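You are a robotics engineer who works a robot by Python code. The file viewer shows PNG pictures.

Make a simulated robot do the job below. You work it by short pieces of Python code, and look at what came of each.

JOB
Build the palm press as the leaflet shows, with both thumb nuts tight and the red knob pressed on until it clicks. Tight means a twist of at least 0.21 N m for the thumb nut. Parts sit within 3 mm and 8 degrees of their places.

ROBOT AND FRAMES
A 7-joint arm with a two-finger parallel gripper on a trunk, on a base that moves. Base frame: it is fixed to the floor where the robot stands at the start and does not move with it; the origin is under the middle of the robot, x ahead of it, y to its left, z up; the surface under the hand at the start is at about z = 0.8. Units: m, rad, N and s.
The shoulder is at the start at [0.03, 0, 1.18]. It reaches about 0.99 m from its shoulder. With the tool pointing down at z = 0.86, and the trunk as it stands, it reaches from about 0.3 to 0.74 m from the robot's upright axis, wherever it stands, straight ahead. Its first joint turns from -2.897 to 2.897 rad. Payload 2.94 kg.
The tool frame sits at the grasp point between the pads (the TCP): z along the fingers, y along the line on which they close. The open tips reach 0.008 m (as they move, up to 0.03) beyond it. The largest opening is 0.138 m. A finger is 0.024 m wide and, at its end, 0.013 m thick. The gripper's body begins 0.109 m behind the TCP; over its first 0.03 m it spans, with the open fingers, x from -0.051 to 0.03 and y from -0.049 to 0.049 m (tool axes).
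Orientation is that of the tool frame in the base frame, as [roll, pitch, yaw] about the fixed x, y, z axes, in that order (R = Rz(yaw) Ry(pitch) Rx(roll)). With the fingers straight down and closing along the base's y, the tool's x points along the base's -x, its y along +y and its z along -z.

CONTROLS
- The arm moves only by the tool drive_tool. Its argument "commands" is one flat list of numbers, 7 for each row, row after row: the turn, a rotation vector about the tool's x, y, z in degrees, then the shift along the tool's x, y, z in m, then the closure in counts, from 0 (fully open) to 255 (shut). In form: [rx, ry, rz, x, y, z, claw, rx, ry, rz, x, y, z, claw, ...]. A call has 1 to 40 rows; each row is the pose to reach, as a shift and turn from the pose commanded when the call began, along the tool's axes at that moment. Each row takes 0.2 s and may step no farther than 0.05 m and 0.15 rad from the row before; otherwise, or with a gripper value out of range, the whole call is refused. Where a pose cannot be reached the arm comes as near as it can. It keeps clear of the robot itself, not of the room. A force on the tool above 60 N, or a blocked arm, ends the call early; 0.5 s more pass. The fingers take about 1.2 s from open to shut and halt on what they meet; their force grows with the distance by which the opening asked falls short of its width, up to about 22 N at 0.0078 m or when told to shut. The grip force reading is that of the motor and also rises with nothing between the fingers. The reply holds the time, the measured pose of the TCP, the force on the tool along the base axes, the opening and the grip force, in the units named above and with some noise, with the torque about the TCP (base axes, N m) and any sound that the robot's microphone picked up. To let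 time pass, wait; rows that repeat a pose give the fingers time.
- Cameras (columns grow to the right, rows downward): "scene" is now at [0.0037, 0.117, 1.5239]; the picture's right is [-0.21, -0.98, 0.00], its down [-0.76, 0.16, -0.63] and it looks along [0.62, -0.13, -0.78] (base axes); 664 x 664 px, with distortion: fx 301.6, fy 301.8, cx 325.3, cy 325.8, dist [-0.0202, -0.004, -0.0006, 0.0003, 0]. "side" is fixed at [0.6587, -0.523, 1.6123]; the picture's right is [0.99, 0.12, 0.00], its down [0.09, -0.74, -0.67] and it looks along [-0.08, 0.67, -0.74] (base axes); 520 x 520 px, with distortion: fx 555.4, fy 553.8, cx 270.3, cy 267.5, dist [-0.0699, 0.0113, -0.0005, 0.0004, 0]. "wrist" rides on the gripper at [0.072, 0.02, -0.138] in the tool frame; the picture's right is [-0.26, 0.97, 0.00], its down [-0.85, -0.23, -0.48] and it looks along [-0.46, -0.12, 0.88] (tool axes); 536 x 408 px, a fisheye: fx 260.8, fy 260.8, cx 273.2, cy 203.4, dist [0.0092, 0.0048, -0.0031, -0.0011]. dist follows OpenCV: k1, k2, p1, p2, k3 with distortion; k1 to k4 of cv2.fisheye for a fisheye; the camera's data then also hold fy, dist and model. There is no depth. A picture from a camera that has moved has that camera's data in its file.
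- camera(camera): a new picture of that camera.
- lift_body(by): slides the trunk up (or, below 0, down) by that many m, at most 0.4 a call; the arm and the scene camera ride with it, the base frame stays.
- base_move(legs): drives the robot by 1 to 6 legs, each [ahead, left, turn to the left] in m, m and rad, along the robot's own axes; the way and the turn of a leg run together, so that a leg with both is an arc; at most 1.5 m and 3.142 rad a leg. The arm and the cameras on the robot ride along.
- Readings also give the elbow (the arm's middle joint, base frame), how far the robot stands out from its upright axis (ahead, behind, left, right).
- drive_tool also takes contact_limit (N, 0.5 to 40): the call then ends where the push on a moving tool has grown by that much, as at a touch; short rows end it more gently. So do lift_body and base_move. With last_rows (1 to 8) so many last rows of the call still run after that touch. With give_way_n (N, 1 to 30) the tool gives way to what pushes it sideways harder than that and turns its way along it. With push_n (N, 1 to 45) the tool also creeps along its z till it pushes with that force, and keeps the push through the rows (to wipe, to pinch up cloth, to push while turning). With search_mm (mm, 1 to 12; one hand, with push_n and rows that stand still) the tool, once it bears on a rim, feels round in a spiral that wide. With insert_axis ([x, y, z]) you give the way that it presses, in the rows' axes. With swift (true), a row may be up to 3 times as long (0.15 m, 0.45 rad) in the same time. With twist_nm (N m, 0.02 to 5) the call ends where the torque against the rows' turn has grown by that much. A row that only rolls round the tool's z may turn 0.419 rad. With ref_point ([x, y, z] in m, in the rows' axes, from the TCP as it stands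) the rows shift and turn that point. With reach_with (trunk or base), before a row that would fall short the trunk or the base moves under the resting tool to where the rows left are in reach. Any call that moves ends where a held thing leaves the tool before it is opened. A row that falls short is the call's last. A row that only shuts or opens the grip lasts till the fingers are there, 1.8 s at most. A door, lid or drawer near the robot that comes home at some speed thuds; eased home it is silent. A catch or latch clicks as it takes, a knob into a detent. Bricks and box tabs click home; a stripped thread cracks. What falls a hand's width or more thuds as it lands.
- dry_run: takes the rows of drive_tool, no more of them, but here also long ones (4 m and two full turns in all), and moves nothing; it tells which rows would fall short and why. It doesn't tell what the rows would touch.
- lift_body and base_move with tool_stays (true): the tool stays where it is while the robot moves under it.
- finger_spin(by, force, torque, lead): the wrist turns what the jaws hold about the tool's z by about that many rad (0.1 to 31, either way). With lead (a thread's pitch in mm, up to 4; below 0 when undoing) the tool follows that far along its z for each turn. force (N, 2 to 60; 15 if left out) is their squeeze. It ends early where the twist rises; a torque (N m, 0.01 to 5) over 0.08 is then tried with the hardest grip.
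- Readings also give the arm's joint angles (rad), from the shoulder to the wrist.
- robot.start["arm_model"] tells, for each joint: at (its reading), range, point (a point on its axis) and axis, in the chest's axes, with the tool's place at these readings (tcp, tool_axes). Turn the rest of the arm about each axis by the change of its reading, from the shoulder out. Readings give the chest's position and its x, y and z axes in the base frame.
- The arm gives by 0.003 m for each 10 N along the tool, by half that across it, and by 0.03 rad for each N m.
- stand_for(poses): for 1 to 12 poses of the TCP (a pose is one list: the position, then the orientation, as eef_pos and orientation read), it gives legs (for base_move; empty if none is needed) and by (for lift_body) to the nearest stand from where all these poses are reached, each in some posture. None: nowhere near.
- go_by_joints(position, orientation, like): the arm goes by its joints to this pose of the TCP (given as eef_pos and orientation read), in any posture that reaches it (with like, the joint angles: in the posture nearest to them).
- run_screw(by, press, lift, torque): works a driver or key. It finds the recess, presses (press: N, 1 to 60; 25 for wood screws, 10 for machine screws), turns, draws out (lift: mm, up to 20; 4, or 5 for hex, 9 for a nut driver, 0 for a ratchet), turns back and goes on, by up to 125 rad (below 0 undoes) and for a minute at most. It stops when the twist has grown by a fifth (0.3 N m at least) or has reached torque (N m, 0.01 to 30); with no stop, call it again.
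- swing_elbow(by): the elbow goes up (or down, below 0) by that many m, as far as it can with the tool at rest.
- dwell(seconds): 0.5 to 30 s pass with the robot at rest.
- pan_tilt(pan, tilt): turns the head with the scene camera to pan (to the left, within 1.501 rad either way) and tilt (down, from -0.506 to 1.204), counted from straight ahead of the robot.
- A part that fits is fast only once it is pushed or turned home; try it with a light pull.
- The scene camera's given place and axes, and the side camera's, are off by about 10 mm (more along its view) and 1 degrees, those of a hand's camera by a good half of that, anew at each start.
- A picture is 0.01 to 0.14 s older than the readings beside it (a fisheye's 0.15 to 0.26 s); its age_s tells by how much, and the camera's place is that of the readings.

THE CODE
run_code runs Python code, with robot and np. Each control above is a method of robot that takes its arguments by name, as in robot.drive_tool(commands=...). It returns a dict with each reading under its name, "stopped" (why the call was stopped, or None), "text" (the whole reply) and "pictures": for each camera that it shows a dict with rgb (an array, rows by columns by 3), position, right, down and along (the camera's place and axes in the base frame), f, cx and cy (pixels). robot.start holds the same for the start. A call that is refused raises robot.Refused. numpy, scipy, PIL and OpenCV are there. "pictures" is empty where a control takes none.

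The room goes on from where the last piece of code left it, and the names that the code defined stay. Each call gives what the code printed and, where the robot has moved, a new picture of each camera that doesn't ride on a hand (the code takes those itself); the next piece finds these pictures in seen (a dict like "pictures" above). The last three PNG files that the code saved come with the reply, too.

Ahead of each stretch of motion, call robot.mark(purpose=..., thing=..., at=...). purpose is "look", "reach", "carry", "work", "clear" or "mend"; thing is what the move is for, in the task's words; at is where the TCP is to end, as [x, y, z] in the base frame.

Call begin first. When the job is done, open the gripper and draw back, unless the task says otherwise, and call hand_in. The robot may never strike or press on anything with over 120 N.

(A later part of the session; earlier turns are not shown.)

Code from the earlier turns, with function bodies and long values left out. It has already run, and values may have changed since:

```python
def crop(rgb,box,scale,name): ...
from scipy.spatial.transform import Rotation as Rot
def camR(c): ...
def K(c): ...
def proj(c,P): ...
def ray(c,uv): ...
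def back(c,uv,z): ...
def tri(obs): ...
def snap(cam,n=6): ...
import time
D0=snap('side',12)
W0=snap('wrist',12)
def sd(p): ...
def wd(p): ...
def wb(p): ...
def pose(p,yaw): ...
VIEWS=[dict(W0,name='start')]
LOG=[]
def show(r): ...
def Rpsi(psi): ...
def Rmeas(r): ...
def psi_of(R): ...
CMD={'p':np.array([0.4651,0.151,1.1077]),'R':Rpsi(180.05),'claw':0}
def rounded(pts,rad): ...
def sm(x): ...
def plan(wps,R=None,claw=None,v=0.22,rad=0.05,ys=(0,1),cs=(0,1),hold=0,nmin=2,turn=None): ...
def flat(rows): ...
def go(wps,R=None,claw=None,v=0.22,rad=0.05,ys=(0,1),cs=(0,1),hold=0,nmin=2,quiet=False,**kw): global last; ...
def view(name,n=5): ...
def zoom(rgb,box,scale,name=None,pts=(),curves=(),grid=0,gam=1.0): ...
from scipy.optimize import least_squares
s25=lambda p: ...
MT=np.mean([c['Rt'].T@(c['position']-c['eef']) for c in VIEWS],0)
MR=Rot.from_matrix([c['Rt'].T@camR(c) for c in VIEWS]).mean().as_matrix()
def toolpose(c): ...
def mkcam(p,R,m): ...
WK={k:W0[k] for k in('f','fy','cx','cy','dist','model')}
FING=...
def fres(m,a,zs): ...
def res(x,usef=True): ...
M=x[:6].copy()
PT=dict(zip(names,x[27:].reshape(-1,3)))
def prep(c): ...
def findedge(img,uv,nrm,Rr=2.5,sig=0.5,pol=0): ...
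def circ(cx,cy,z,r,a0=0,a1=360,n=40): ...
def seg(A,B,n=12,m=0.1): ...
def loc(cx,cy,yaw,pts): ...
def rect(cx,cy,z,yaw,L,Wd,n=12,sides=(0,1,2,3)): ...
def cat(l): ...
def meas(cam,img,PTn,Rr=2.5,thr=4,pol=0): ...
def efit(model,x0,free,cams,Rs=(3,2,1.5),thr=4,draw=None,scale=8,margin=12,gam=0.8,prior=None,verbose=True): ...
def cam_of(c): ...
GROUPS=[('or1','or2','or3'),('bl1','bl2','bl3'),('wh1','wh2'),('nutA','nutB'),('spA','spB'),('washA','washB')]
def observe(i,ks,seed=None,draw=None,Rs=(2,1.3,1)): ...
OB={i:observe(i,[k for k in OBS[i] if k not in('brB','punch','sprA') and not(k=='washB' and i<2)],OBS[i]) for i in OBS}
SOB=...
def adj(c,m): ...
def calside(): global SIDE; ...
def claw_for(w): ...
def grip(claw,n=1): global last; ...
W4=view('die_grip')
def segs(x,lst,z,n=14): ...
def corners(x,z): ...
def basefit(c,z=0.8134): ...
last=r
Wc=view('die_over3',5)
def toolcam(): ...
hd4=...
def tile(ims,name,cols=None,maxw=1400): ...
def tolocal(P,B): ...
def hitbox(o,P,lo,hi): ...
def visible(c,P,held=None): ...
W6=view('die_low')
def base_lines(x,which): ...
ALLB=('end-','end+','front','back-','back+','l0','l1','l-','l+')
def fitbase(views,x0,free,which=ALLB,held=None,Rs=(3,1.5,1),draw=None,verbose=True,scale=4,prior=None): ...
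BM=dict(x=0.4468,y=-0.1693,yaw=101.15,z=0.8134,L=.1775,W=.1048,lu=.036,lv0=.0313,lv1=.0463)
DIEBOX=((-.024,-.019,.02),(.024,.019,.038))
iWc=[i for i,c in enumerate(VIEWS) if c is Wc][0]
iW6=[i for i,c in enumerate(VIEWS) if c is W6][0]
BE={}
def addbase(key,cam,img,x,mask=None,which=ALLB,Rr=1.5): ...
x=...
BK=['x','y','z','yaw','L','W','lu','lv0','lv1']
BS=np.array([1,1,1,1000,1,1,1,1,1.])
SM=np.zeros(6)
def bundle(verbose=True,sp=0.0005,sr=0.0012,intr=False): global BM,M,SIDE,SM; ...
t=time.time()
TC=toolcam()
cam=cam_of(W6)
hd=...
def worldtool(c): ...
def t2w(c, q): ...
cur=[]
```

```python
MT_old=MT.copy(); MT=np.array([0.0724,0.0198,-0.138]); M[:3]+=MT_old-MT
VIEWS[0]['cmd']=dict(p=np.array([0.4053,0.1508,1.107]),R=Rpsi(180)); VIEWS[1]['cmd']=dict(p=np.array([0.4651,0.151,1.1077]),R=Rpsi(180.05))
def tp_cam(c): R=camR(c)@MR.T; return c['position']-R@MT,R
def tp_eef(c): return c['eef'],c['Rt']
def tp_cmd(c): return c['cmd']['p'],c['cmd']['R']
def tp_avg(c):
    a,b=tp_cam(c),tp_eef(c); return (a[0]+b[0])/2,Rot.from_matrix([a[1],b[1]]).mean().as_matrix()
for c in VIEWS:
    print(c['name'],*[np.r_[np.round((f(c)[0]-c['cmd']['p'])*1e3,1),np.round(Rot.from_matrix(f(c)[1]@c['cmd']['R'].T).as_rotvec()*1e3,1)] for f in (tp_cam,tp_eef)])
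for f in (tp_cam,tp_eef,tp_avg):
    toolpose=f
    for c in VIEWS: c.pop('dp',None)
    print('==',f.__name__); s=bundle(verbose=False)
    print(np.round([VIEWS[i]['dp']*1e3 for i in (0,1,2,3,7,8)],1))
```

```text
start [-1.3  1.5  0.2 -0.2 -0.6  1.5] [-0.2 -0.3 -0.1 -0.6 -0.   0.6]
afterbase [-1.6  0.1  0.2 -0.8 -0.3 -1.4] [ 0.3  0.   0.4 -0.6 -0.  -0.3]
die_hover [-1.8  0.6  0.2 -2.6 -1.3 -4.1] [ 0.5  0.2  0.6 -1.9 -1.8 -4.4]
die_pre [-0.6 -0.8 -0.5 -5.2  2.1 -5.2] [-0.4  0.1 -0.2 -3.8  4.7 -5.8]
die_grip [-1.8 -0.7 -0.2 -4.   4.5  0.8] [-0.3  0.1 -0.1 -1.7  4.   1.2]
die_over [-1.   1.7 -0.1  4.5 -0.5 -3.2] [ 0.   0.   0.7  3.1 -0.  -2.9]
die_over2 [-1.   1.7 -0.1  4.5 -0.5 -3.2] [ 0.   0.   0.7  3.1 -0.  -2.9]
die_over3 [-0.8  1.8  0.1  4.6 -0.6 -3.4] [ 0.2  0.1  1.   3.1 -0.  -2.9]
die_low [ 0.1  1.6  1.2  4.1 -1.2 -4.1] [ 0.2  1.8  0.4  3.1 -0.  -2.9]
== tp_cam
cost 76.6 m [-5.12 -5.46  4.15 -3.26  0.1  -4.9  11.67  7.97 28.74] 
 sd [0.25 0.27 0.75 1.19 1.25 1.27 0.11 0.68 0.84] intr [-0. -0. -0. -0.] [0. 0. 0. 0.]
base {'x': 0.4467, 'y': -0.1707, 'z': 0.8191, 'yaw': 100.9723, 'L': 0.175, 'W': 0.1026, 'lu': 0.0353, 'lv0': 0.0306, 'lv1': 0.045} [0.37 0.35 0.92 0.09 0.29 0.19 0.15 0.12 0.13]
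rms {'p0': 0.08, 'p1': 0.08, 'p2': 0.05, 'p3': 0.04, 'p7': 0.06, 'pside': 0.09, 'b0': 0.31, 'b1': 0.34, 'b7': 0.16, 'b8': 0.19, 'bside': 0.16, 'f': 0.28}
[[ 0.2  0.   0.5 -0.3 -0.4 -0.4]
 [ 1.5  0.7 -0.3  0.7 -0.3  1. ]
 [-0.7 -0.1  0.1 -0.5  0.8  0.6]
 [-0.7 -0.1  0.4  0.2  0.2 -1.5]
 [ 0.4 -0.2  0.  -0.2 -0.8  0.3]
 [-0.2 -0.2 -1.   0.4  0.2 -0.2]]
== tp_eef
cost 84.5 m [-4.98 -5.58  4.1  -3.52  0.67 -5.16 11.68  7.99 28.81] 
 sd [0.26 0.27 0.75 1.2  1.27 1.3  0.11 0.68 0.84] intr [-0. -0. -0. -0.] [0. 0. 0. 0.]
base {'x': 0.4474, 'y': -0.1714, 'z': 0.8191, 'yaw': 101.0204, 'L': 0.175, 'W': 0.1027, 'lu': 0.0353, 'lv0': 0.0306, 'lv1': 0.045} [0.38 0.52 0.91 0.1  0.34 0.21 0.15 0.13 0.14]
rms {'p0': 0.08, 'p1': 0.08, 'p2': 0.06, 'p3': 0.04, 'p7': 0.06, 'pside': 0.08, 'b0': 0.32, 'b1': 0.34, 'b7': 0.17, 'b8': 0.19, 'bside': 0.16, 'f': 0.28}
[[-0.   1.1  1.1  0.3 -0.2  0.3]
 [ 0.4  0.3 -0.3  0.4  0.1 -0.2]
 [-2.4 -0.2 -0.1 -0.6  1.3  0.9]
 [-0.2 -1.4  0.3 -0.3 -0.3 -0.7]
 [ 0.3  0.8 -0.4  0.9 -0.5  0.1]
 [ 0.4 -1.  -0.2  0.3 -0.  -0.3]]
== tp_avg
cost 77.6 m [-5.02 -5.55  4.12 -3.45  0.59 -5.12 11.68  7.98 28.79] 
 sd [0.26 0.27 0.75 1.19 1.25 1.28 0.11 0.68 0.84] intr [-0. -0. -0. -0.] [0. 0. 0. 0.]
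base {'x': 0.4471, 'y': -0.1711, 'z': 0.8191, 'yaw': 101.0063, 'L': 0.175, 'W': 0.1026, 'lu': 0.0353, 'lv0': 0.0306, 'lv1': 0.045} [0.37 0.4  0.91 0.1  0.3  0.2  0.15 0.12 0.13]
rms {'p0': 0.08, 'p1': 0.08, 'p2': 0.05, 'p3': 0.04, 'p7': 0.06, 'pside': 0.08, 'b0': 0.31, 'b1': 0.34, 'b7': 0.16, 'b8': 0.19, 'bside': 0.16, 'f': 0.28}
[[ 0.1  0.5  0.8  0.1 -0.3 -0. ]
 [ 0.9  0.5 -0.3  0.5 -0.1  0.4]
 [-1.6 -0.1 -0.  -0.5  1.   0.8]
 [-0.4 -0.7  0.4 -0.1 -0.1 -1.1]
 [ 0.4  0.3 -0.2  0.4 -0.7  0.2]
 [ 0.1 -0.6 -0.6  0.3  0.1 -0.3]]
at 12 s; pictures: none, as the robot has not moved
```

```python
toolpose=tp_avg
def rows_to(pts,claw=None,R=None):
    R0=CMD['R']; rv=np.zeros(3) if R is None else np.degrees(Rot.from_matrix(R0.T@R).as_rotvec())
    return [list(rv)+list(R0.T@(np.array(p)-CMD['p']))+[float(CMD['claw'] if claw is None else claw)] for p in pts]
def lower(dxy,dz,step=0.0015,limit=4,fast=0,R=None,pre=1,**kw):
    """shift sideways, go down 'fast' m briskly, then in short steps up to dz in all"""
    global last
    p0=CMD['p']+[dxy[0],dxy[1],0]; pts=[p0]*pre; d=0
    while d<dz-1e-6 and len(pts)<40:
        d=min(dz,d+(0.005 if d+0.005<=fast+1e-6 else step)); pts.append(p0-[0,0,d])
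    z0=last['eef_pos'][2]
    r=robot.drive_tool(commands=flat(rows_to(pts,R=R)),contact_limit=limit,**kw); last=r
    if R is not None: CMD['R']=R
    if r['stopped'] is None: CMD['p']=pts[-1]
    else: CMD['p']=np.array([p0[0],p0[1],r['eef_pos'][2]])
    show(r); print('   went down mm',round((z0-r['eef_pos'][2])*1e3,1),'of',round(d*1e3,1)); return r
robot.mark(purpose='carry',thing='die block',at=[0.4465,-0.1714,0.849])
r=lower((0,-0.0023),0.009,step=0.0012,pre=2)
W7=view('die_in'); zoom(W7['rgb'],(190,80,370,260),6,'a.png',grid=20,gam=.8)
```

```text
t 14.1 pos [0.4468, -0.1707, 0.8487] ori [3.141, 0.003, -1.38] F [0.4, 1.4, -0.3] M [0.01, 0.05, 0.04] w 0.0339 gf 21.3 stop stopped in row 8: the force on the tool changed by as much as was asked; the commanded pose now lies on the row's line, as far along as the tool got
  >> joints allow a turn about the tool's z of: [6.283, -1.745] | stopped in row 8: the force on the tool changed by as much as was asked; the commanded pose now lies on the row's line, as far along as the tool got
   went down mm 7.2 of 9.0
at 14 s; pictures: scene, side, a.png
```

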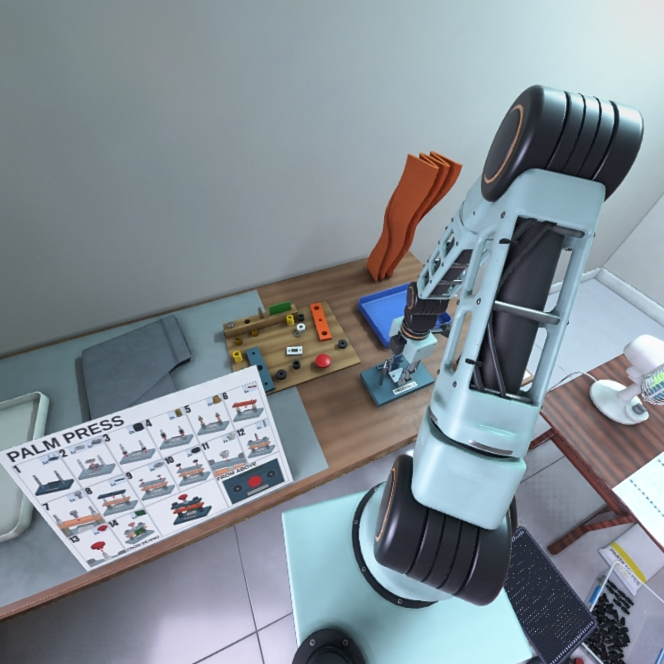

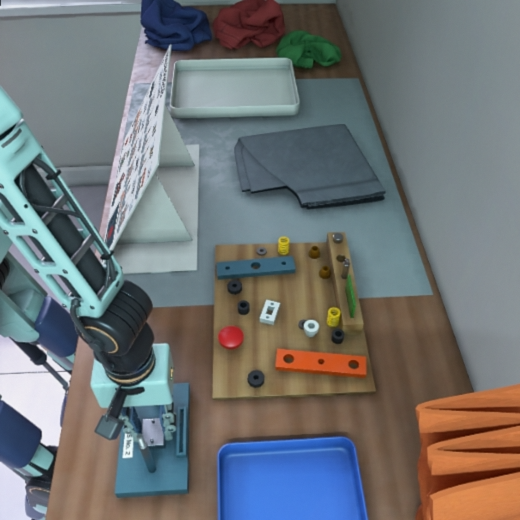

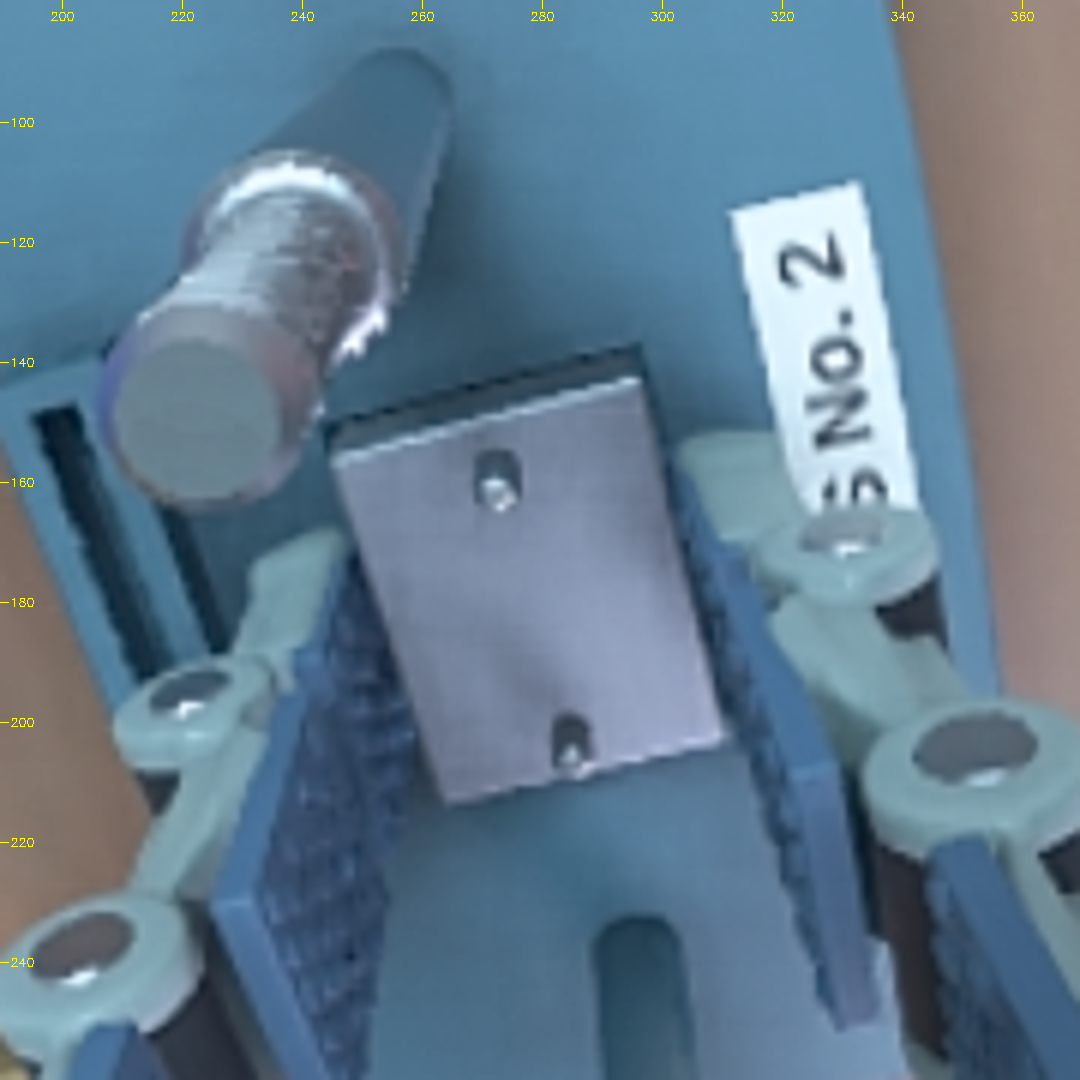

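```python
def resect(c,held=None,draw=None,which=ALLB,Rs=(4,2,1),verbose=True):
    c.pop('dp',None)
    x=fitbase([c],BM,['x','y','z','yaw'],which=which,held=held,Rs=Rs,draw=draw,verbose=False)
    # turn the base's apparent displacement into a correction of the view's pose
    p,R=toolpose(c); dy=np.radians(BM['yaw']-x['yaw']); Rz=Rot.from_rotvec([0,0,dy]).as_matrix()
    pn=Rz@(p-[x['x'],x['y'],x['z']])+[BM['x'],BM['y'],BM['z']]
    c['dp']=np.r_[pn-p,0,0,dy]
    if verbose: print('resect dp',np.round(c['dp']*1e3,2),'tcp',np.round(pn,4),'local mm',np.round(tolocal(pn,BM)[0]*1e3,2),'psi',round(psi_of(Rz@R),2),'tcp-cmd',np.round((pn-c['cmd']['p'])*1e3,1))
    return pn
s=bundle(verbose=False,sp=0.0007)
TC=toolcam()
resect(W6,DIEBOX); resect(W7,DIEBOX)
hd=efit(lambda x,i:rect(x['x'],x['y'],x['z'],x['yaw'],x['L'],x['W'],n=20),dict(hd4,L=.044),['x','y','z','yaw'],[(TC,W4)],Rs=(2,1.5,1))
print('die top local',tolocal(t2w(W7,[hd['x'],hd['y'],hd['z']]),BM))
wp=efit(lambda x,i:rect(x['x'],x['y'],x['z'],x['yaw'],x['L'],x['W']),dict(x=.5958,y=.0906,z=.8178,yaw=80.8,L=.044,W=.024),['x','y','z','yaw','L','W'],[(cam_of(VIEWS[i]),VIEWS[i]) for i in (1,2,3)]+[(SIDE,D0)],Rs=(2,1.2,1),draw='a.png',scale=6)
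```

```text
cost 73.1 m [-5.09 -5.52  4.17 -3.42  0.3  -5.18 11.67  7.98 28.74] 
 sd [0.26 0.28 0.75 1.29 1.36 1.37 0.11 0.68 0.84] intr [-0. -0. -0. -0.] [0. 0. 0. 0.]
base {'x': 0.4471, 'y': -0.1711, 'z': 0.8191, 'yaw': 101.0041, 'L': 0.175, 'W': 0.1026, 'lu': 0.0353, 'lv0': 0.0306, 'lv1': 0.045} [0.45 0.48 0.97 0.1  0.35 0.22 0.15 0.13 0.14]
rms {'p0': 0.08, 'p1': 0.08, 'p2': 0.05, 'p3': 0.04, 'p7': 0.06, 'pside': 0.08, 'b0': 0.31, 'b1': 0.34, 'b7': 0.16, 'b8': 0.19, 'bside': 0.16, 'f': 0.28}
resect dp [ 0.16 -0.64 -0.63  0.    0.   -0.67] tcp [ 0.4468 -0.168   0.8557] local mm [ 3.07 -0.27 36.62] psi 280.86 tcp-cmd [0.3 1.1 0.2]
resect dp [ 0.74 -0.38  1.08  0.    0.   -1.41] tcp [ 0.4469 -0.1706  0.8499] local mm [ 0.48  0.09 30.83] psi 280.87 tcp-cmd [0.4 0.8 1.2]
{'x': 0.00075, 'y': -2e-05, 'z': -0.02265, 'yaw': 0.04, 'L': 0.044, 'W': 0.034} mad px 0.148 n 79
die top local [[-0.00018635  0.0001071   0.00818546]]
{'x': 0.59546, 'y': 0.09084, 'z': 0.81759, 'yaw': 80.91, 'L': 0.04417, 'W': 0.0262} mad px 0.078 n 192
at 14 s; pictures: a.png
```

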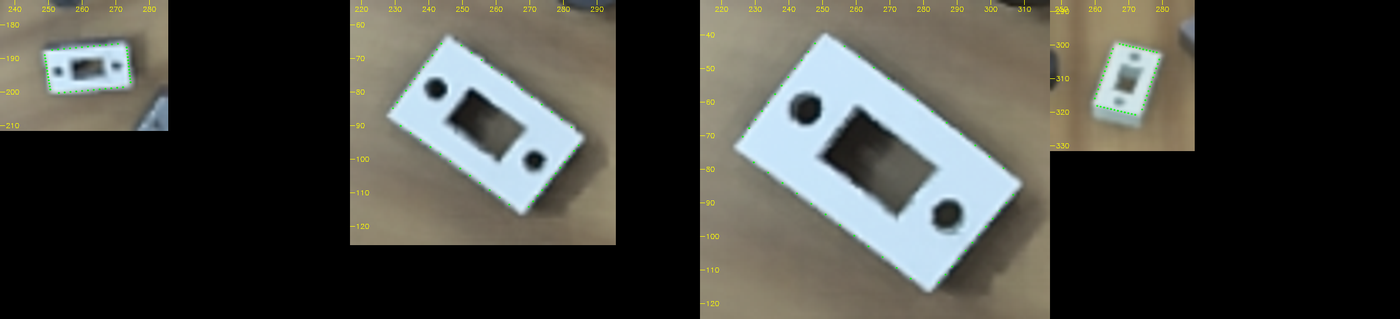

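```python
ct=mkcam(np.zeros(3),np.eye(3),M)
for L_,R_ in(((221,194),(329,169)),((203,238),(352,204))):
    s=least_squares(lambda v:(proj(ct,[(v[0],-v[1],v[2]),(v[0],v[1],v[2])])-[L_,R_]).ravel(),[.013,.03,-.02]); print(np.round(s.x,4),np.round(s.fun,1))
def ztip(w): return np.interp(w,[0,.02,.034,.046,.057,.08,.1379],[.0303,.0302,.0298,.0293,.0287,.026,.008])
def gboxes(w):
    h=w/2; zt=ztip(w); b=[]
    for s in(1,-1):
        for (xw,y0,y1,z0,z1) in((.0125,h,h+.0135,zt-.02,zt),(.016,h,h+.024,zt-.05,zt-.02),(.018,h,h+.030,zt-.085,zt-.05),(.018,min(h,.03),max(h+.03,.052),-.109,zt-.085)):
            b.append(((-xw,min(s*y0,s*y1),z0),(xw,max(s*y0,s*y1),z1)))
    b.append(((-.051,-.052,-.25),(.032,.052,-.109))); b.append(((.03,-.005,-.175),(.10,.045,-.115)))
    return b
def cylpts(x,y,r,z0,z1,n=12):
    return np.vstack([circ(x,y,z,r,n=n)[0] for z in np.linspace(z0,z1,max(2,int((z1-z0)/.008)+2))]+[[[x,y,z1]]])
def boxpts(x,y,yaw,L,Wd,z0,z1):
    u=np.linspace(-L/2,L/2,int(L/.006)+2); v=np.linspace(-Wd/2,Wd/2,int(Wd/.006)+2)
    return loc(x,y,yaw,[(a,b,z) for a in u for b in v for z in np.linspace(z0,z1,max(2,int((z1-z0)/.012)+2))])
def bl(u,v=0,z=0): return loc(BM['x'],BM['y'],BM['yaw'],[(u,v,BM['z']+z)])[0]
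ZBD=0.807
OBST={'post1':cylpts(*bl(.055)[:2],.006,.82,.933),'post2':cylpts(*bl(-.055)[:2],.006,.82,.933),'slot':boxpts(*bl(0,-.0445)[:2],BM['yaw'],.08,.014,.82,.828),
 'orange':boxpts(.6938,-.0073,1,.15,.034,ZBD,.819),'blue':boxpts(.556,.196,13.7,.15,.034,ZBD,.819),'nutA':cylpts(.5235,.139,.015,ZBD,.821),'nutB':cylpts(.589,-.052,.015,ZBD,.821),
 'spA':cylpts(.547,.0934,.011,ZBD,.823),'spB':cylpts(.7204,.0506,.011,ZBD,.823),'white':cylpts(.6723,.0584,.0135,ZBD,.829),'washA':cylpts(.5615,.2445,.0095,ZBD,.811),'washB':cylpts(.6593,.073,.0095,ZBD,.811),
 'sprA':cylpts(.603,.254,.011,ZBD,.84),'sprB':cylpts(.710,.088,.011,ZBD,.84),'brA':cylpts(.667,.254,.011,ZBD,.826),'brB':cylpts(.691,.201,.011,ZBD,.826),'knob':cylpts(.552,.018,.021,ZBD,.835),
 'rack':boxpts(.729,.172,101,.222,.034,ZBD,.839),'rod':cylpts(.727,.174,.006,.839,.884),'punch':cylpts(.711,.267,.0105,.839,.849),'guard':boxpts(.740,.111,101,.07,.004,.839,.872),
 'leaflet':np.array([np.array([.235,.155,.8])+t*np.array([.195,.036,.19])+s*np.array([-.08,.41,0]) for t in np.linspace(0,1,20) for s in np.linspace(0,1,30)])}
def clearance(p,R,w,held=None,skip=()):
    o={}; bx=gboxes(w)+([held] if held is not None else []); lo=np.array([b[0] for b in bx]); hi=np.array([b[1] for b in bx])
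    for k,P in OBST.items():
        if k in skip: continue
        Q=((P-p)@R)[:,None,:]; o[k]=np.linalg.norm(np.maximum(np.maximum(lo-Q,Q-hi),0),axis=2).min()
    return o
def check(rows,held=None,skip=(),w=None,lim=0.012):
    R0,p0=CMD['R'],CMD['p']; A=np.vstack([[0,0,0,0,0,0,CMD['claw']],rows]); best={}
    for t in np.arange(0,len(A)-1+1e-6,0.25):
        r_=np.array([np.interp(t,np.arange(len(A)),A[:,k]) for k in range(7)])
        for k,d in clearance(p0+R0@r_[3:6],R0@Rot.from_rotvec(np.radians(r_[:3])).as_matrix(),w or .138*(1-r_[6]/255),held,skip).items():
            if d<best.get(k,(9,))[0]: best[k]=(d,t)
    print('near:',{k:(round(d*1e3,1),float(t)) for k,(d,t) in best.items() if d<lim},'rows',len(rows))
    return best
CMD['p']=np.array([0.4465,-0.1714,0.8487])
wps=[[0.4465,-0.1714,1.0],[0.5955,0.0908,0.97],[0.5955,0.0908,0.865]]
rows=plan(wps,R=260.9,rad=[.07,.09],ys=(.2,.9))[0]; _=check(rows,w=0.04,lim=.03)
```

```text
[ 0.0134  0.0299 -0.0076] [ 0.1  0.6 -0.1 -0.6]
[ 0.0119  0.0321 -0.0449] [-0.1 -0.3  0.1  0.3]
near: {'post1': (np.float64(24.7), 0.0), 'post2': (np.float64(29.9), 0.0), 'slot': (np.float64(4.6), 0.0), 'spA': (np.float64(13.1), 16.0)} rows 16
at 14 s; pictures: none, as the robot has not moved
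```

```python
robot.mark(purpose='clear',thing='die block',at=[0.4465,-0.1714,0.8487])
r=grip(claw_for(0.040))
W8=view('die_rel',4)
robot.mark(purpose='reach',thing='white plate',at=[0.5955,0.0908,0.841])
r=go(wps,R=260.9,rad=[.07,.09],ys=(.2,.9),hold=1)
W9=view('wp_hover'); crop(W9['rgb'],(0,0,536,408),2,'a.png')
x=efit(lambda x,i:rect(x['x'],x['y'],x['z'],x['yaw'],x['L'],x['W']),dict(wp),['x','y','z','yaw'],[(cam_of(W9),W9)],Rs=(4,2,1))
x=efit(lambda x,i:rect(x['x'],x['y'],x['z'],x['yaw'],x['L'],x['W']),dict(x,z=wp['z']),['x','y','L','W','yaw'],[(cam_of(W9),W9)],Rs=(2,1))
print(toolpose(W9)[0])
```

```text
t 14.7 pos [0.4466, -0.1727, 0.8487] ori [3.141, 0.003, -1.38] F [0.1, -0.1, 0.5] M [-0.03, 0.03, 0.02] w 0.0397 gf 0.1 stop None
  >> mean force: [-0.04, 0.54, 0.08] | joints allow a turn about the tool's z of: [6.283, -1.745]
t 18.6 pos [0.5961, 0.0892, 0.8644] ori [-3.14, -0.003, -1.734] F [0.1, 0.4, 0.6] M [0.01, 0.04, 0.0] w 0.0397 gf 0.0 stop None
  >> joints allow a turn about the tool's z of: [5.061, -2.618]
   n 17 meas-cmd mm [ 0.6 -1.6 -0.6] rot mrad [-3.2 -1.1 -4.4]
{'x': 0.59582, 'y': 0.09114, 'z': 0.81586, 'yaw': 80.95, 'L': 0.04417, 'W': 0.0262} mad px 0.081 n 48
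{'x': 0.59558, 'y': 0.09052, 'z': 0.81759, 'yaw': 80.95, 'L': 0.04372, 'W': 0.02599} mad px 0.076 n 48
[0.59611774 0.08940798 0.8646124 ]
at 19 s; pictures: scene, side, a.png
```

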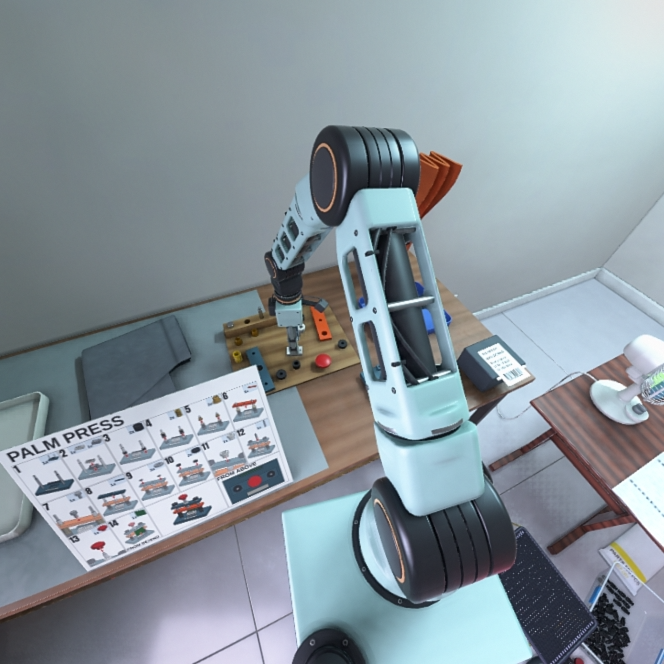

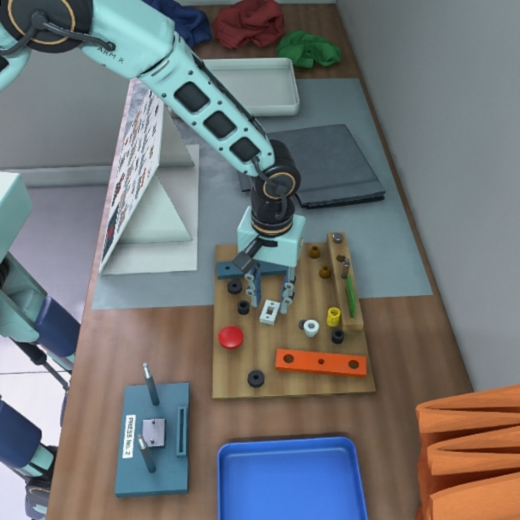

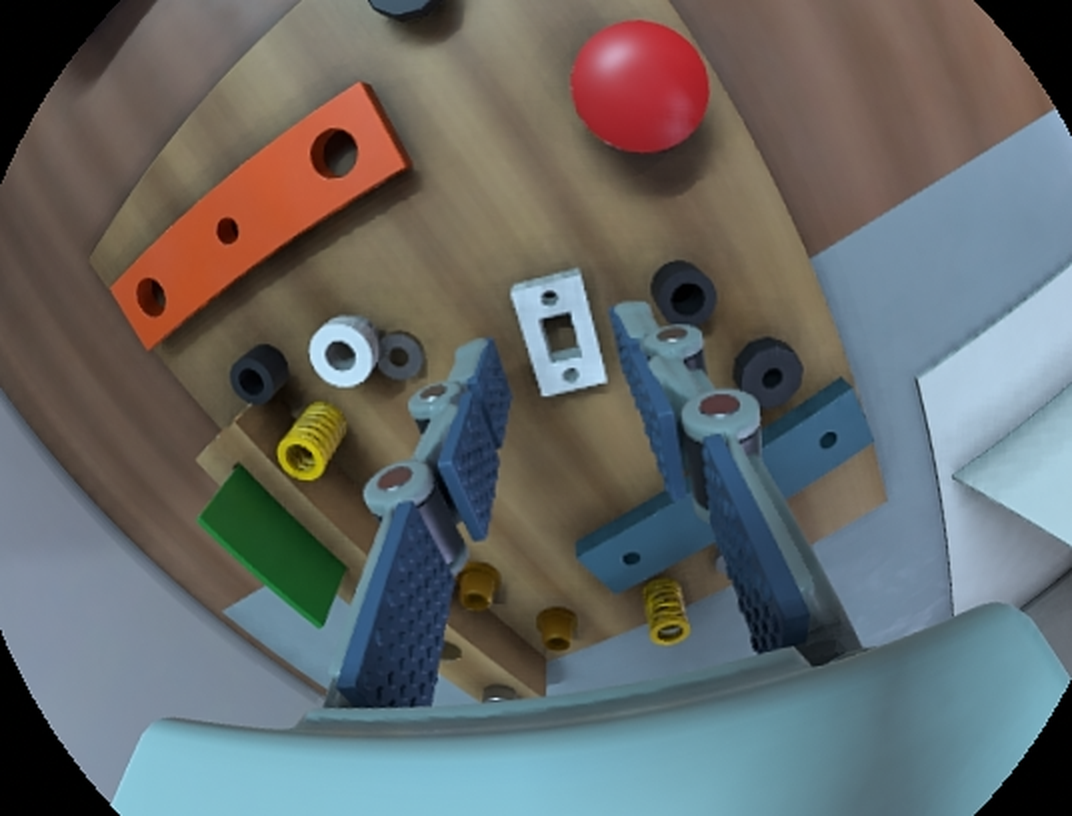

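```python
def vi(c): return [i for i,v in enumerate(VIEWS) if v is c][0]
ims=[]
OB[vi(W9)]=observe(vi(W9),['or1','or2','or3','wh1','wh2','spA','spB','white','washB','nutA','bl1','bl3'],draw=ims,Rs=(3,2,1.3,1))
resect(W8,DIEBOX); addbase(vi(W8),cam_of(W8),W8,BM,visible(W8,base_lines(BM,ALLB)[0],DIEBOX))
s=bundle(sp=0.0007); TC=toolcam()
tile(ims,'a.png',12)
cam=cam_of(W8); ims=[]
d8=efit(lambda x,i:rect(x['x'],x['y'],x['z'],x['yaw'],x['L'],x['W'],n=20),dict(x=BM['x'],y=BM['y'],z=BM['z']+.0078,yaw=BM['yaw'],L=.044,W=.034),['x','y','L','W','yaw'],[(cam,W8)],Rs=(2,1.5,1),draw=ims,scale=10)
print('die local',tolocal([d8['x'],d8['y'],d8['z']],BM)*1e3)
cur=[]
for u in(-.016,.016):
    p=loc(d8['x'],d8['y'],d8['yaw'],[(u,0,0)])[0]
    for dz,r_ in((0,.0025),(.008,.0015)): cur.append(proj(cam,circ(p[0],p[1],BM['z']+.008+dz,r_,0,360,24)[0]))
tile([ims[0],zoom(W8['rgb'],(255,145,305,220),12,curves=cur,grid=10,gam=.8)],'b.png')
```

```text
resect dp [-0.08  0.47  1.57  0.    0.   -1.02] tcp [ 0.4465 -0.172   0.85  ] local mm [-0.8   0.76 30.94] psi 280.91 tcp-cmd [ 0.  -0.6  1.3]
cost 81.2 m [-5.06 -5.64  4.13 -3.29  0.97 -4.88 11.67  7.97 28.74] 
 sd [0.25 0.26 0.75 1.15 1.23 1.25 0.11 0.68 0.84] intr [-0. -0. -0. -0.] [0. 0. 0. 0.]
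base {'x': 0.4472, 'y': -0.1713, 'z': 0.8182, 'yaw': 101.0216, 'L': 0.1751, 'W': 0.1028, 'lu': 0.0353, 'lv0': 0.0306, 'lv1': 0.045} [0.39 0.4  0.93 0.09 0.31 0.2  0.13 0.11 0.12]
rms {'p0': 0.08, 'p1': 0.08, 'p2': 0.06, 'p3': 0.04, 'p7': 0.05, 'p11': 0.04, 'pside': 0.08, 'b0': 0.32, 'b1': 0.35, 'b7': 0.16, 'b8': 0.17, 'bside': 0.16, 'b10': 0.17, 'f': 0.27}
 dp 0 start [-0.    0.62  0.73  0.09 -0.08  0.08]
 dp 1 afterbase [ 0.93  0.64 -0.48  0.37  0.11  0.45]
 dp 2 die_hover [-1.4  -0.04 -0.39 -0.27  0.95  1.05]
 dp 3 die_pre [-0.27 -0.56 -0.08  0.17 -0.1  -0.94]
 dp 7 die_over3 [ 0.53  0.09 -0.45  0.38 -0.68  0.39]
 dp 8 die_low [ 0.19 -0.86 -1.27  0.2   0.01 -0.13]
 dp 10 die_rel [-0.07  0.22  0.86  0.41  0.15 -0.16]
 dp 11 wp_hover [-0.16 -0.2   1.36 -0.26 -0.19 -0.65]
{'bl1': [0.5024, 0.1832, 0.8177], 'bl2': [0.5557, 0.1963, 0.8177], 'bl3': [0.6091, 0.2094, 0.8177], 'hole': [0.7187, 0.2178, 0.8377], 'nutA': [0.5232, 0.1392, 0.82], 'nutB': [0.5891, -0.0524, 0.82], 'or1': [0.6389, -0.0083, 0.8181], 'or2': [0.6939, -0.0074, 0.8181], 'or3': [0.7488, -0.0065, 0.8181], 'spA': [0.5466, 0.0935, 0.8221], 'spB': [0.7206, 0.0506, 0.8221], 'washA': [0.5612, 0.245, 0.8103], 'washB': [0.6592, 0.0731, 0.8103], 'wh1': [0.5931, 0.075, 0.8168], 'wh2': [0.5981, 0.1065, 0.8168], 'white': [0.6724, 0.0585, 0.8273]}
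{'x': 0.44715, 'y': -0.17214, 'z': 0.826, 'yaw': 101.5, 'L': 0.04367, 'W': 0.0329} mad px 0.131 n 80
die local [[-0.83674088  0.1670945   7.8       ]]
at 19 s; pictures: a.png, b.png
```

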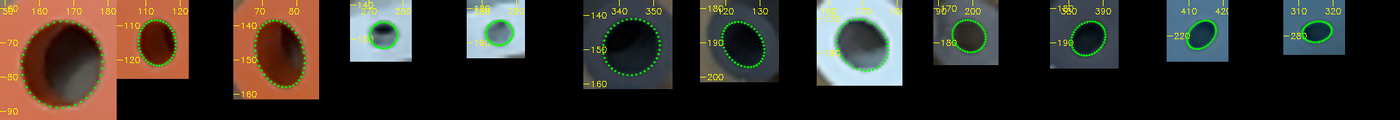

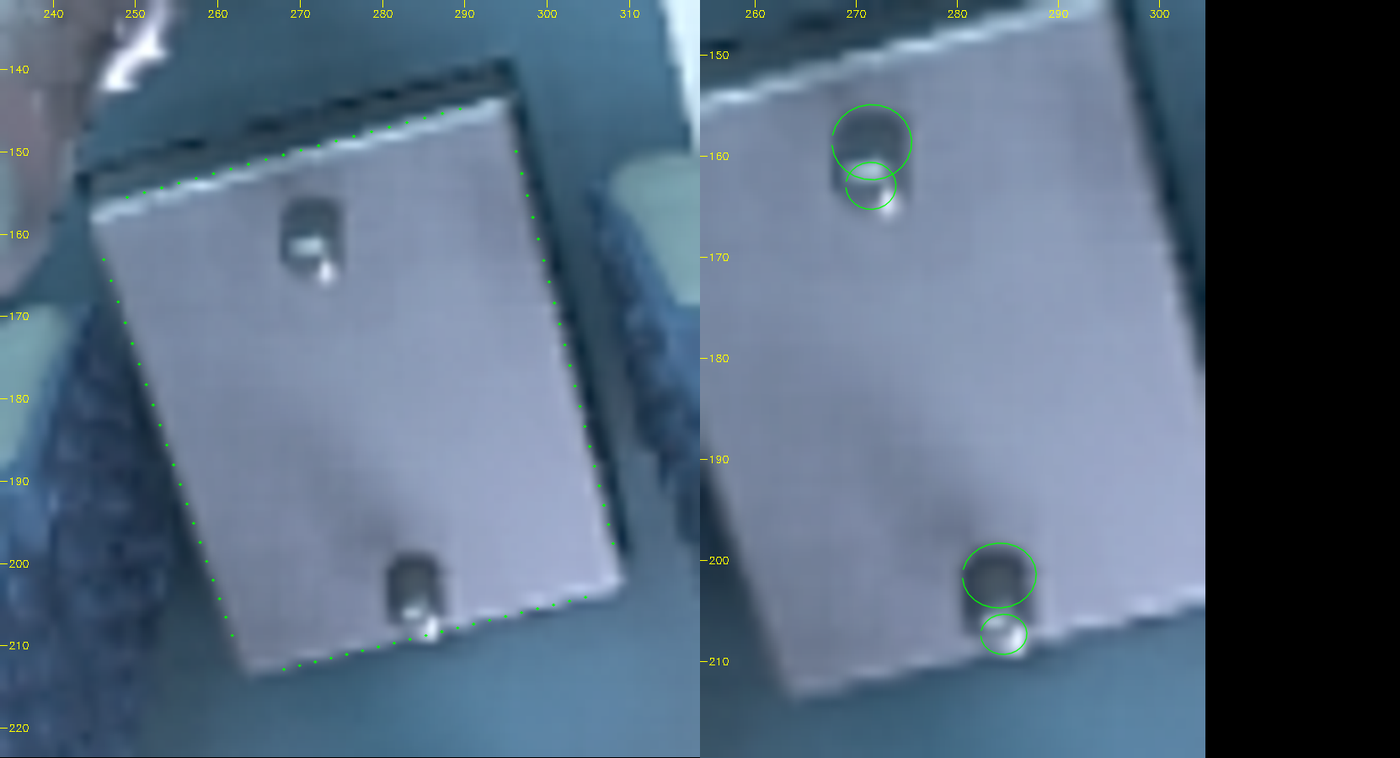

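```python
PIN=dict(u=-0.00045,v=0.00012,yaw=101.45)
wp=efit(lambda x,i:rect(x['x'],x['y'],x['z'],x['yaw'],x['L'],x['W']),dict(wp,z=PT['wh1'][2]),['x','y','L','W','yaw'],[(cam_of(W9),W9)],Rs=(2,1))
def aim(c,target): 
    """command that brings the TCP to target, from what view c says of where the TCP is"""
    return c['cmd']['p']+(np.array(target)-worldtool(c)[0])
tgt=aim(W9,[wp['x'],wp['y'],wp['z']+0.023]); print(tgt)
robot.mark(purpose='reach',thing='white plate',at=list(tgt))
r=go([tgt],R=261.1,claw=claw_for(.036),v=0.08)
r=grip(255)
Wg=view('wp_grip',4)
assert 0.021<r['grip_width']<0.029
hw=efit(lambda x,i:rect(x['x'],x['y'],x['z'],x['yaw'],x['L'],x['W'],n=20),dict(x=0,y=0,z=-0.023,yaw=0,L=wp['L'],W=wp['W']),['x','y','z','yaw'],[(TC,Wg)],Rs=(3,1.5,1),draw='a.png')
```

```text
{'x': 0.59572, 'y': 0.09108, 'z': 0.81679, 'yaw': 80.91, 'L': 0.04425, 'W': 0.02631} mad px 0.079 n 48
[0.59525425 0.0926715  0.83881827]
t 19.4 pos [0.5957, 0.0931, 0.8398] ori [-3.137, -0.004, -1.723] F [-0.1, 0.7, 0.5] M [0.0, -0.03, 0.0] w 0.0365 gf 0.1 stop None
  >> joints allow a turn about the tool's z of: [5.061, -2.618]
   n 2 meas-cmd mm [0.4 0.4 1. ] rot mrad [-4.7 -3.9  3.1]
t 20.2 pos [0.5957, 0.0931, 0.8399] ori [-3.137, -0.003, -1.727] F [-0.4, -0.6, 0.4] M [-0.01, 0.0, 0.02] w 0.0263 gf 21.6 stop None
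  >> mean force: [-0.07, -0.28, 0.21] | joints allow a turn about the tool's z of: [5.061, -2.618]
{'x': 0.0015, 'y': 1e-05, 'z': -0.02402, 'yaw': -0.09, 'L': 0.04425, 'W': 0.02631} mad px 0.129 n 80
at 20 s; pictures: scene, side, a.png
```

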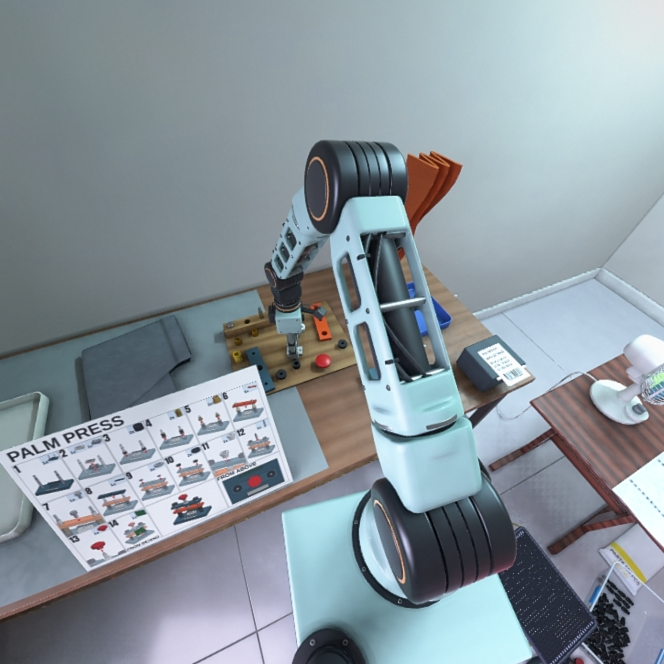

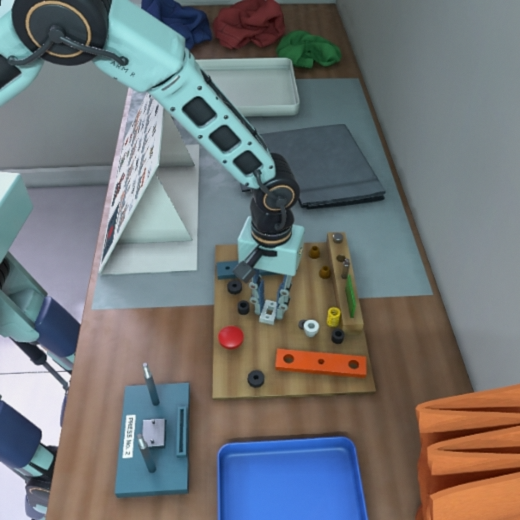

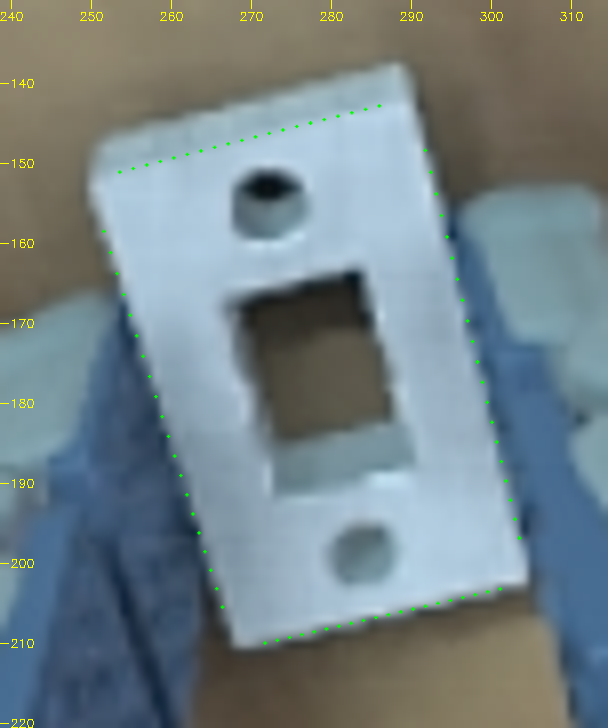

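```python
def two_holes(x,i): 
    C=loc(x['x'],x['y'],x['yaw'],[(x['s']/2,0,0),(-x['s']/2,0,0)]); return cat([circ(c[0],c[1],x['z'],x['r'],n=30) for c in C])
h2=efit(two_holes,dict(hw,s=.032,r=.0028),['x','y','z','yaw','r'],[(TC,Wg)],Rs=(1.5,1))
def tcp_for(target,off,psi):  # off in z-up tool frame
    return np.array(target)-Rpsi(psi)@(np.array(off)*[1,-1,-1])
psi=PIN['yaw']+180
hover=tcp_for(bl(PIN['u'],PIN['v'],0.016+0.004+0.010),[0.0016,0,-0.0237],psi); hover[1]-=0.0008; print(hover)
WPBOX=((-.022,-.014,.023),(.025,.014,.035))
p=CMD['p']; wps=[[p[0],p[1],0.97],[hover[0],hover[1],1.005],hover]
check(plan(wps,R=psi,rad=[.09,.06],ys=(.15,.75))[0],held=WPBOX,w=.026,lim=.02)
robot.mark(purpose='carry',thing='white plate',at=list(hover-[0,0,.012]))
r=go(wps,R=psi,rad=[.09,.06],ys=(.15,.75),hold=1)
Wh=view('wp_over'); resect(Wh,WPBOX)
hw2=efit(lambda x,i:rect(x['x'],x['y'],x['z'],x['yaw'],x['L'],x['W'],n=20),dict(hw),['x','y','yaw','L','W'],[(TC,Wh)],Rs=(2,1.5,1))
h3=efit(two_holes,dict(h2),['x','y','z','yaw','r'],[(TC,Wh)],Rs=(1.5,1))
print('plate bottom centre local',tolocal(t2w(Wh,[hw2['x'],hw2['y'],hw2['z']-.01]),BM)*1e3)
zoom(Wh['rgb'],(210,100,350,240),7,'a.png',grid=20,gam=.9)
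```

```text
{'x': 0.00232, 'y': -7e-05, 'z': -0.02259, 'yaw': -0.58, 'L': 0.04425, 'W': 0.02631, 's': 0.032, 'r': 0.00293} mad px 0.109 n 60
[ 0.44680494 -0.17098341  0.87189664]
near: {'slot': (np.float64(17.8), 16.0), 'spA': (np.float64(5.8), 0.0)} rows 16
t 23.8 pos [0.446, -0.1705, 0.8724] ori [-3.139, 0.004, -1.369] F [0.0, -0.3, -0.4] M [-0.01, 0.03, -0.01] w 0.0263 gf 22.2 stop None
  >> joints allow a turn about the tool's z of: [6.283, -1.745]
   n 17 meas-cmd mm [-0.8  0.5  0.5] rot mrad [ 4.4 -1.7  2. ]
resect dp [ 0.4  -0.5   1.34  0.    0.   -0.71] tcp [ 0.4458 -0.1709  0.8733] local mm [ 0.62  1.29 55.08] psi 281.47 tcp-cmd [-1.   0.1  1.4]
{'x': 0.00146, 'y': 4e-05, 'z': -0.02402, 'yaw': -0.02, 'L': 0.04437, 'W': 0.02618} mad px 0.121 n 80
{'x': 0.00207, 'y': -0.00017, 'z': -0.02307, 'yaw': -0.2, 'L': 0.04425, 'W': 0.02631, 's': 0.032, 'r': 0.00295} mad px 0.113 n 60
plate bottom centre local [[-0.72955741  1.11746777 21.05179253]]
at 24 s; pictures: scene, side, a.png
```

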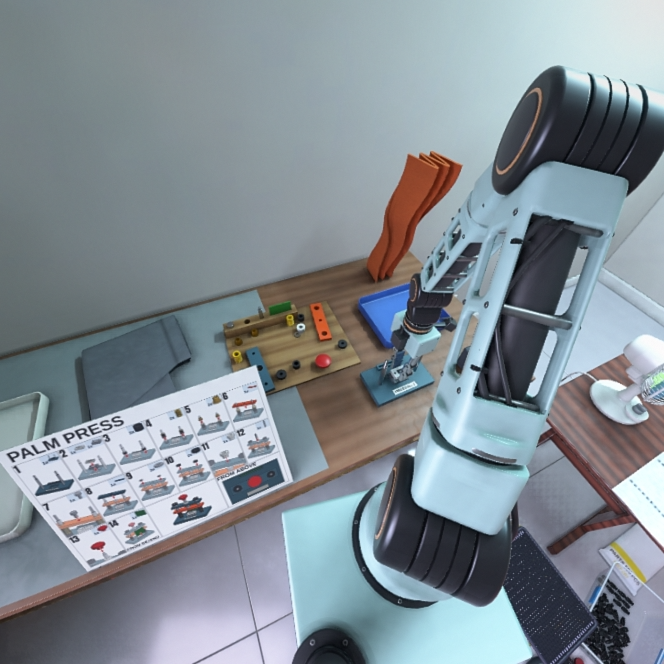

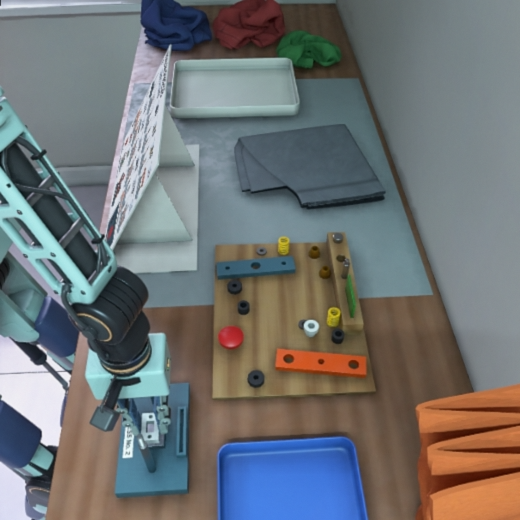

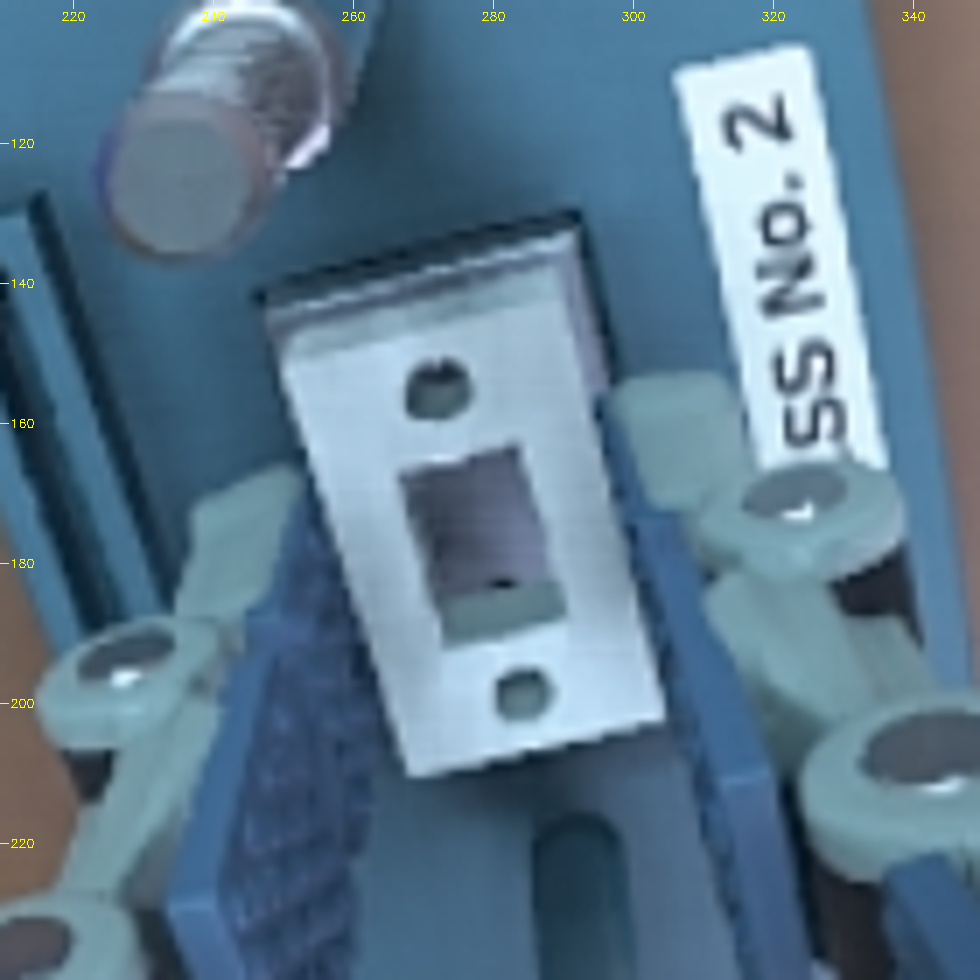

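```python
def uv2xy(du,dv): a=np.radians(BM['yaw']); return np.array([du*np.cos(a)-dv*np.sin(a),du*np.sin(a)+dv*np.cos(a)])
r=lower(uv2xy(0.0004,-0.0010),0.0155,step=0.0013,limit=4)
Wi=view('wp_in',4); resect(Wi,WPBOX)
hw3=efit(lambda x,i:rect(x['x'],x['y'],x['z'],x['yaw'],x['L'],x['W'],n=20),dict(hw),['x','y','yaw','L','W'],[(TC,Wi)],Rs=(2,1.5,1))
print('plate bottom centre local',tolocal(t2w(Wi,[hw3['x'],hw3['y'],hw3['z']-.01]),BM)*1e3)
zoom(Wi['rgb'],(210,100,350,240),6,'a.png',grid=20,gam=.9)
```

```text
t 26.9 pos [0.4482, -0.1712, 0.8619] ori [-3.139, 0.002, -1.369] F [0.1, 0.1, 1.3] M [-0.02, 0.03, 0.01] w 0.0263 gf 21.9 stop stopped in row 13: the force on the tool changed by as much as was asked; the commanded pose now lies on the row's line, as far along as the tool got
  >> joints allow a turn about the tool's z of: [6.283, -1.745] | stopped in row 13: the force on the tool changed by as much as was asked; the commanded pose now lies on the row's line, as far along as the tool got
   went down mm 10.5 of 15.5
resect dp [ 0.42 -0.3  -1.58  0.    0.    0.1 ] tcp [ 0.4476 -0.1706  0.8601] local mm [ 0.63 -0.57 41.94] psi 281.51 tcp-cmd [-0.1 -0.2 -1.8]
{'x': 0.00148, 'y': 3e-05, 'z': -0.02402, 'yaw': -0.04, 'L': 0.0444, 'W': 0.02622} mad px 0.115 n 80
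plate bottom centre local [[-0.76258669 -0.73618984  7.91762566]]
at 27 s; pictures: scene, side, a.png
```

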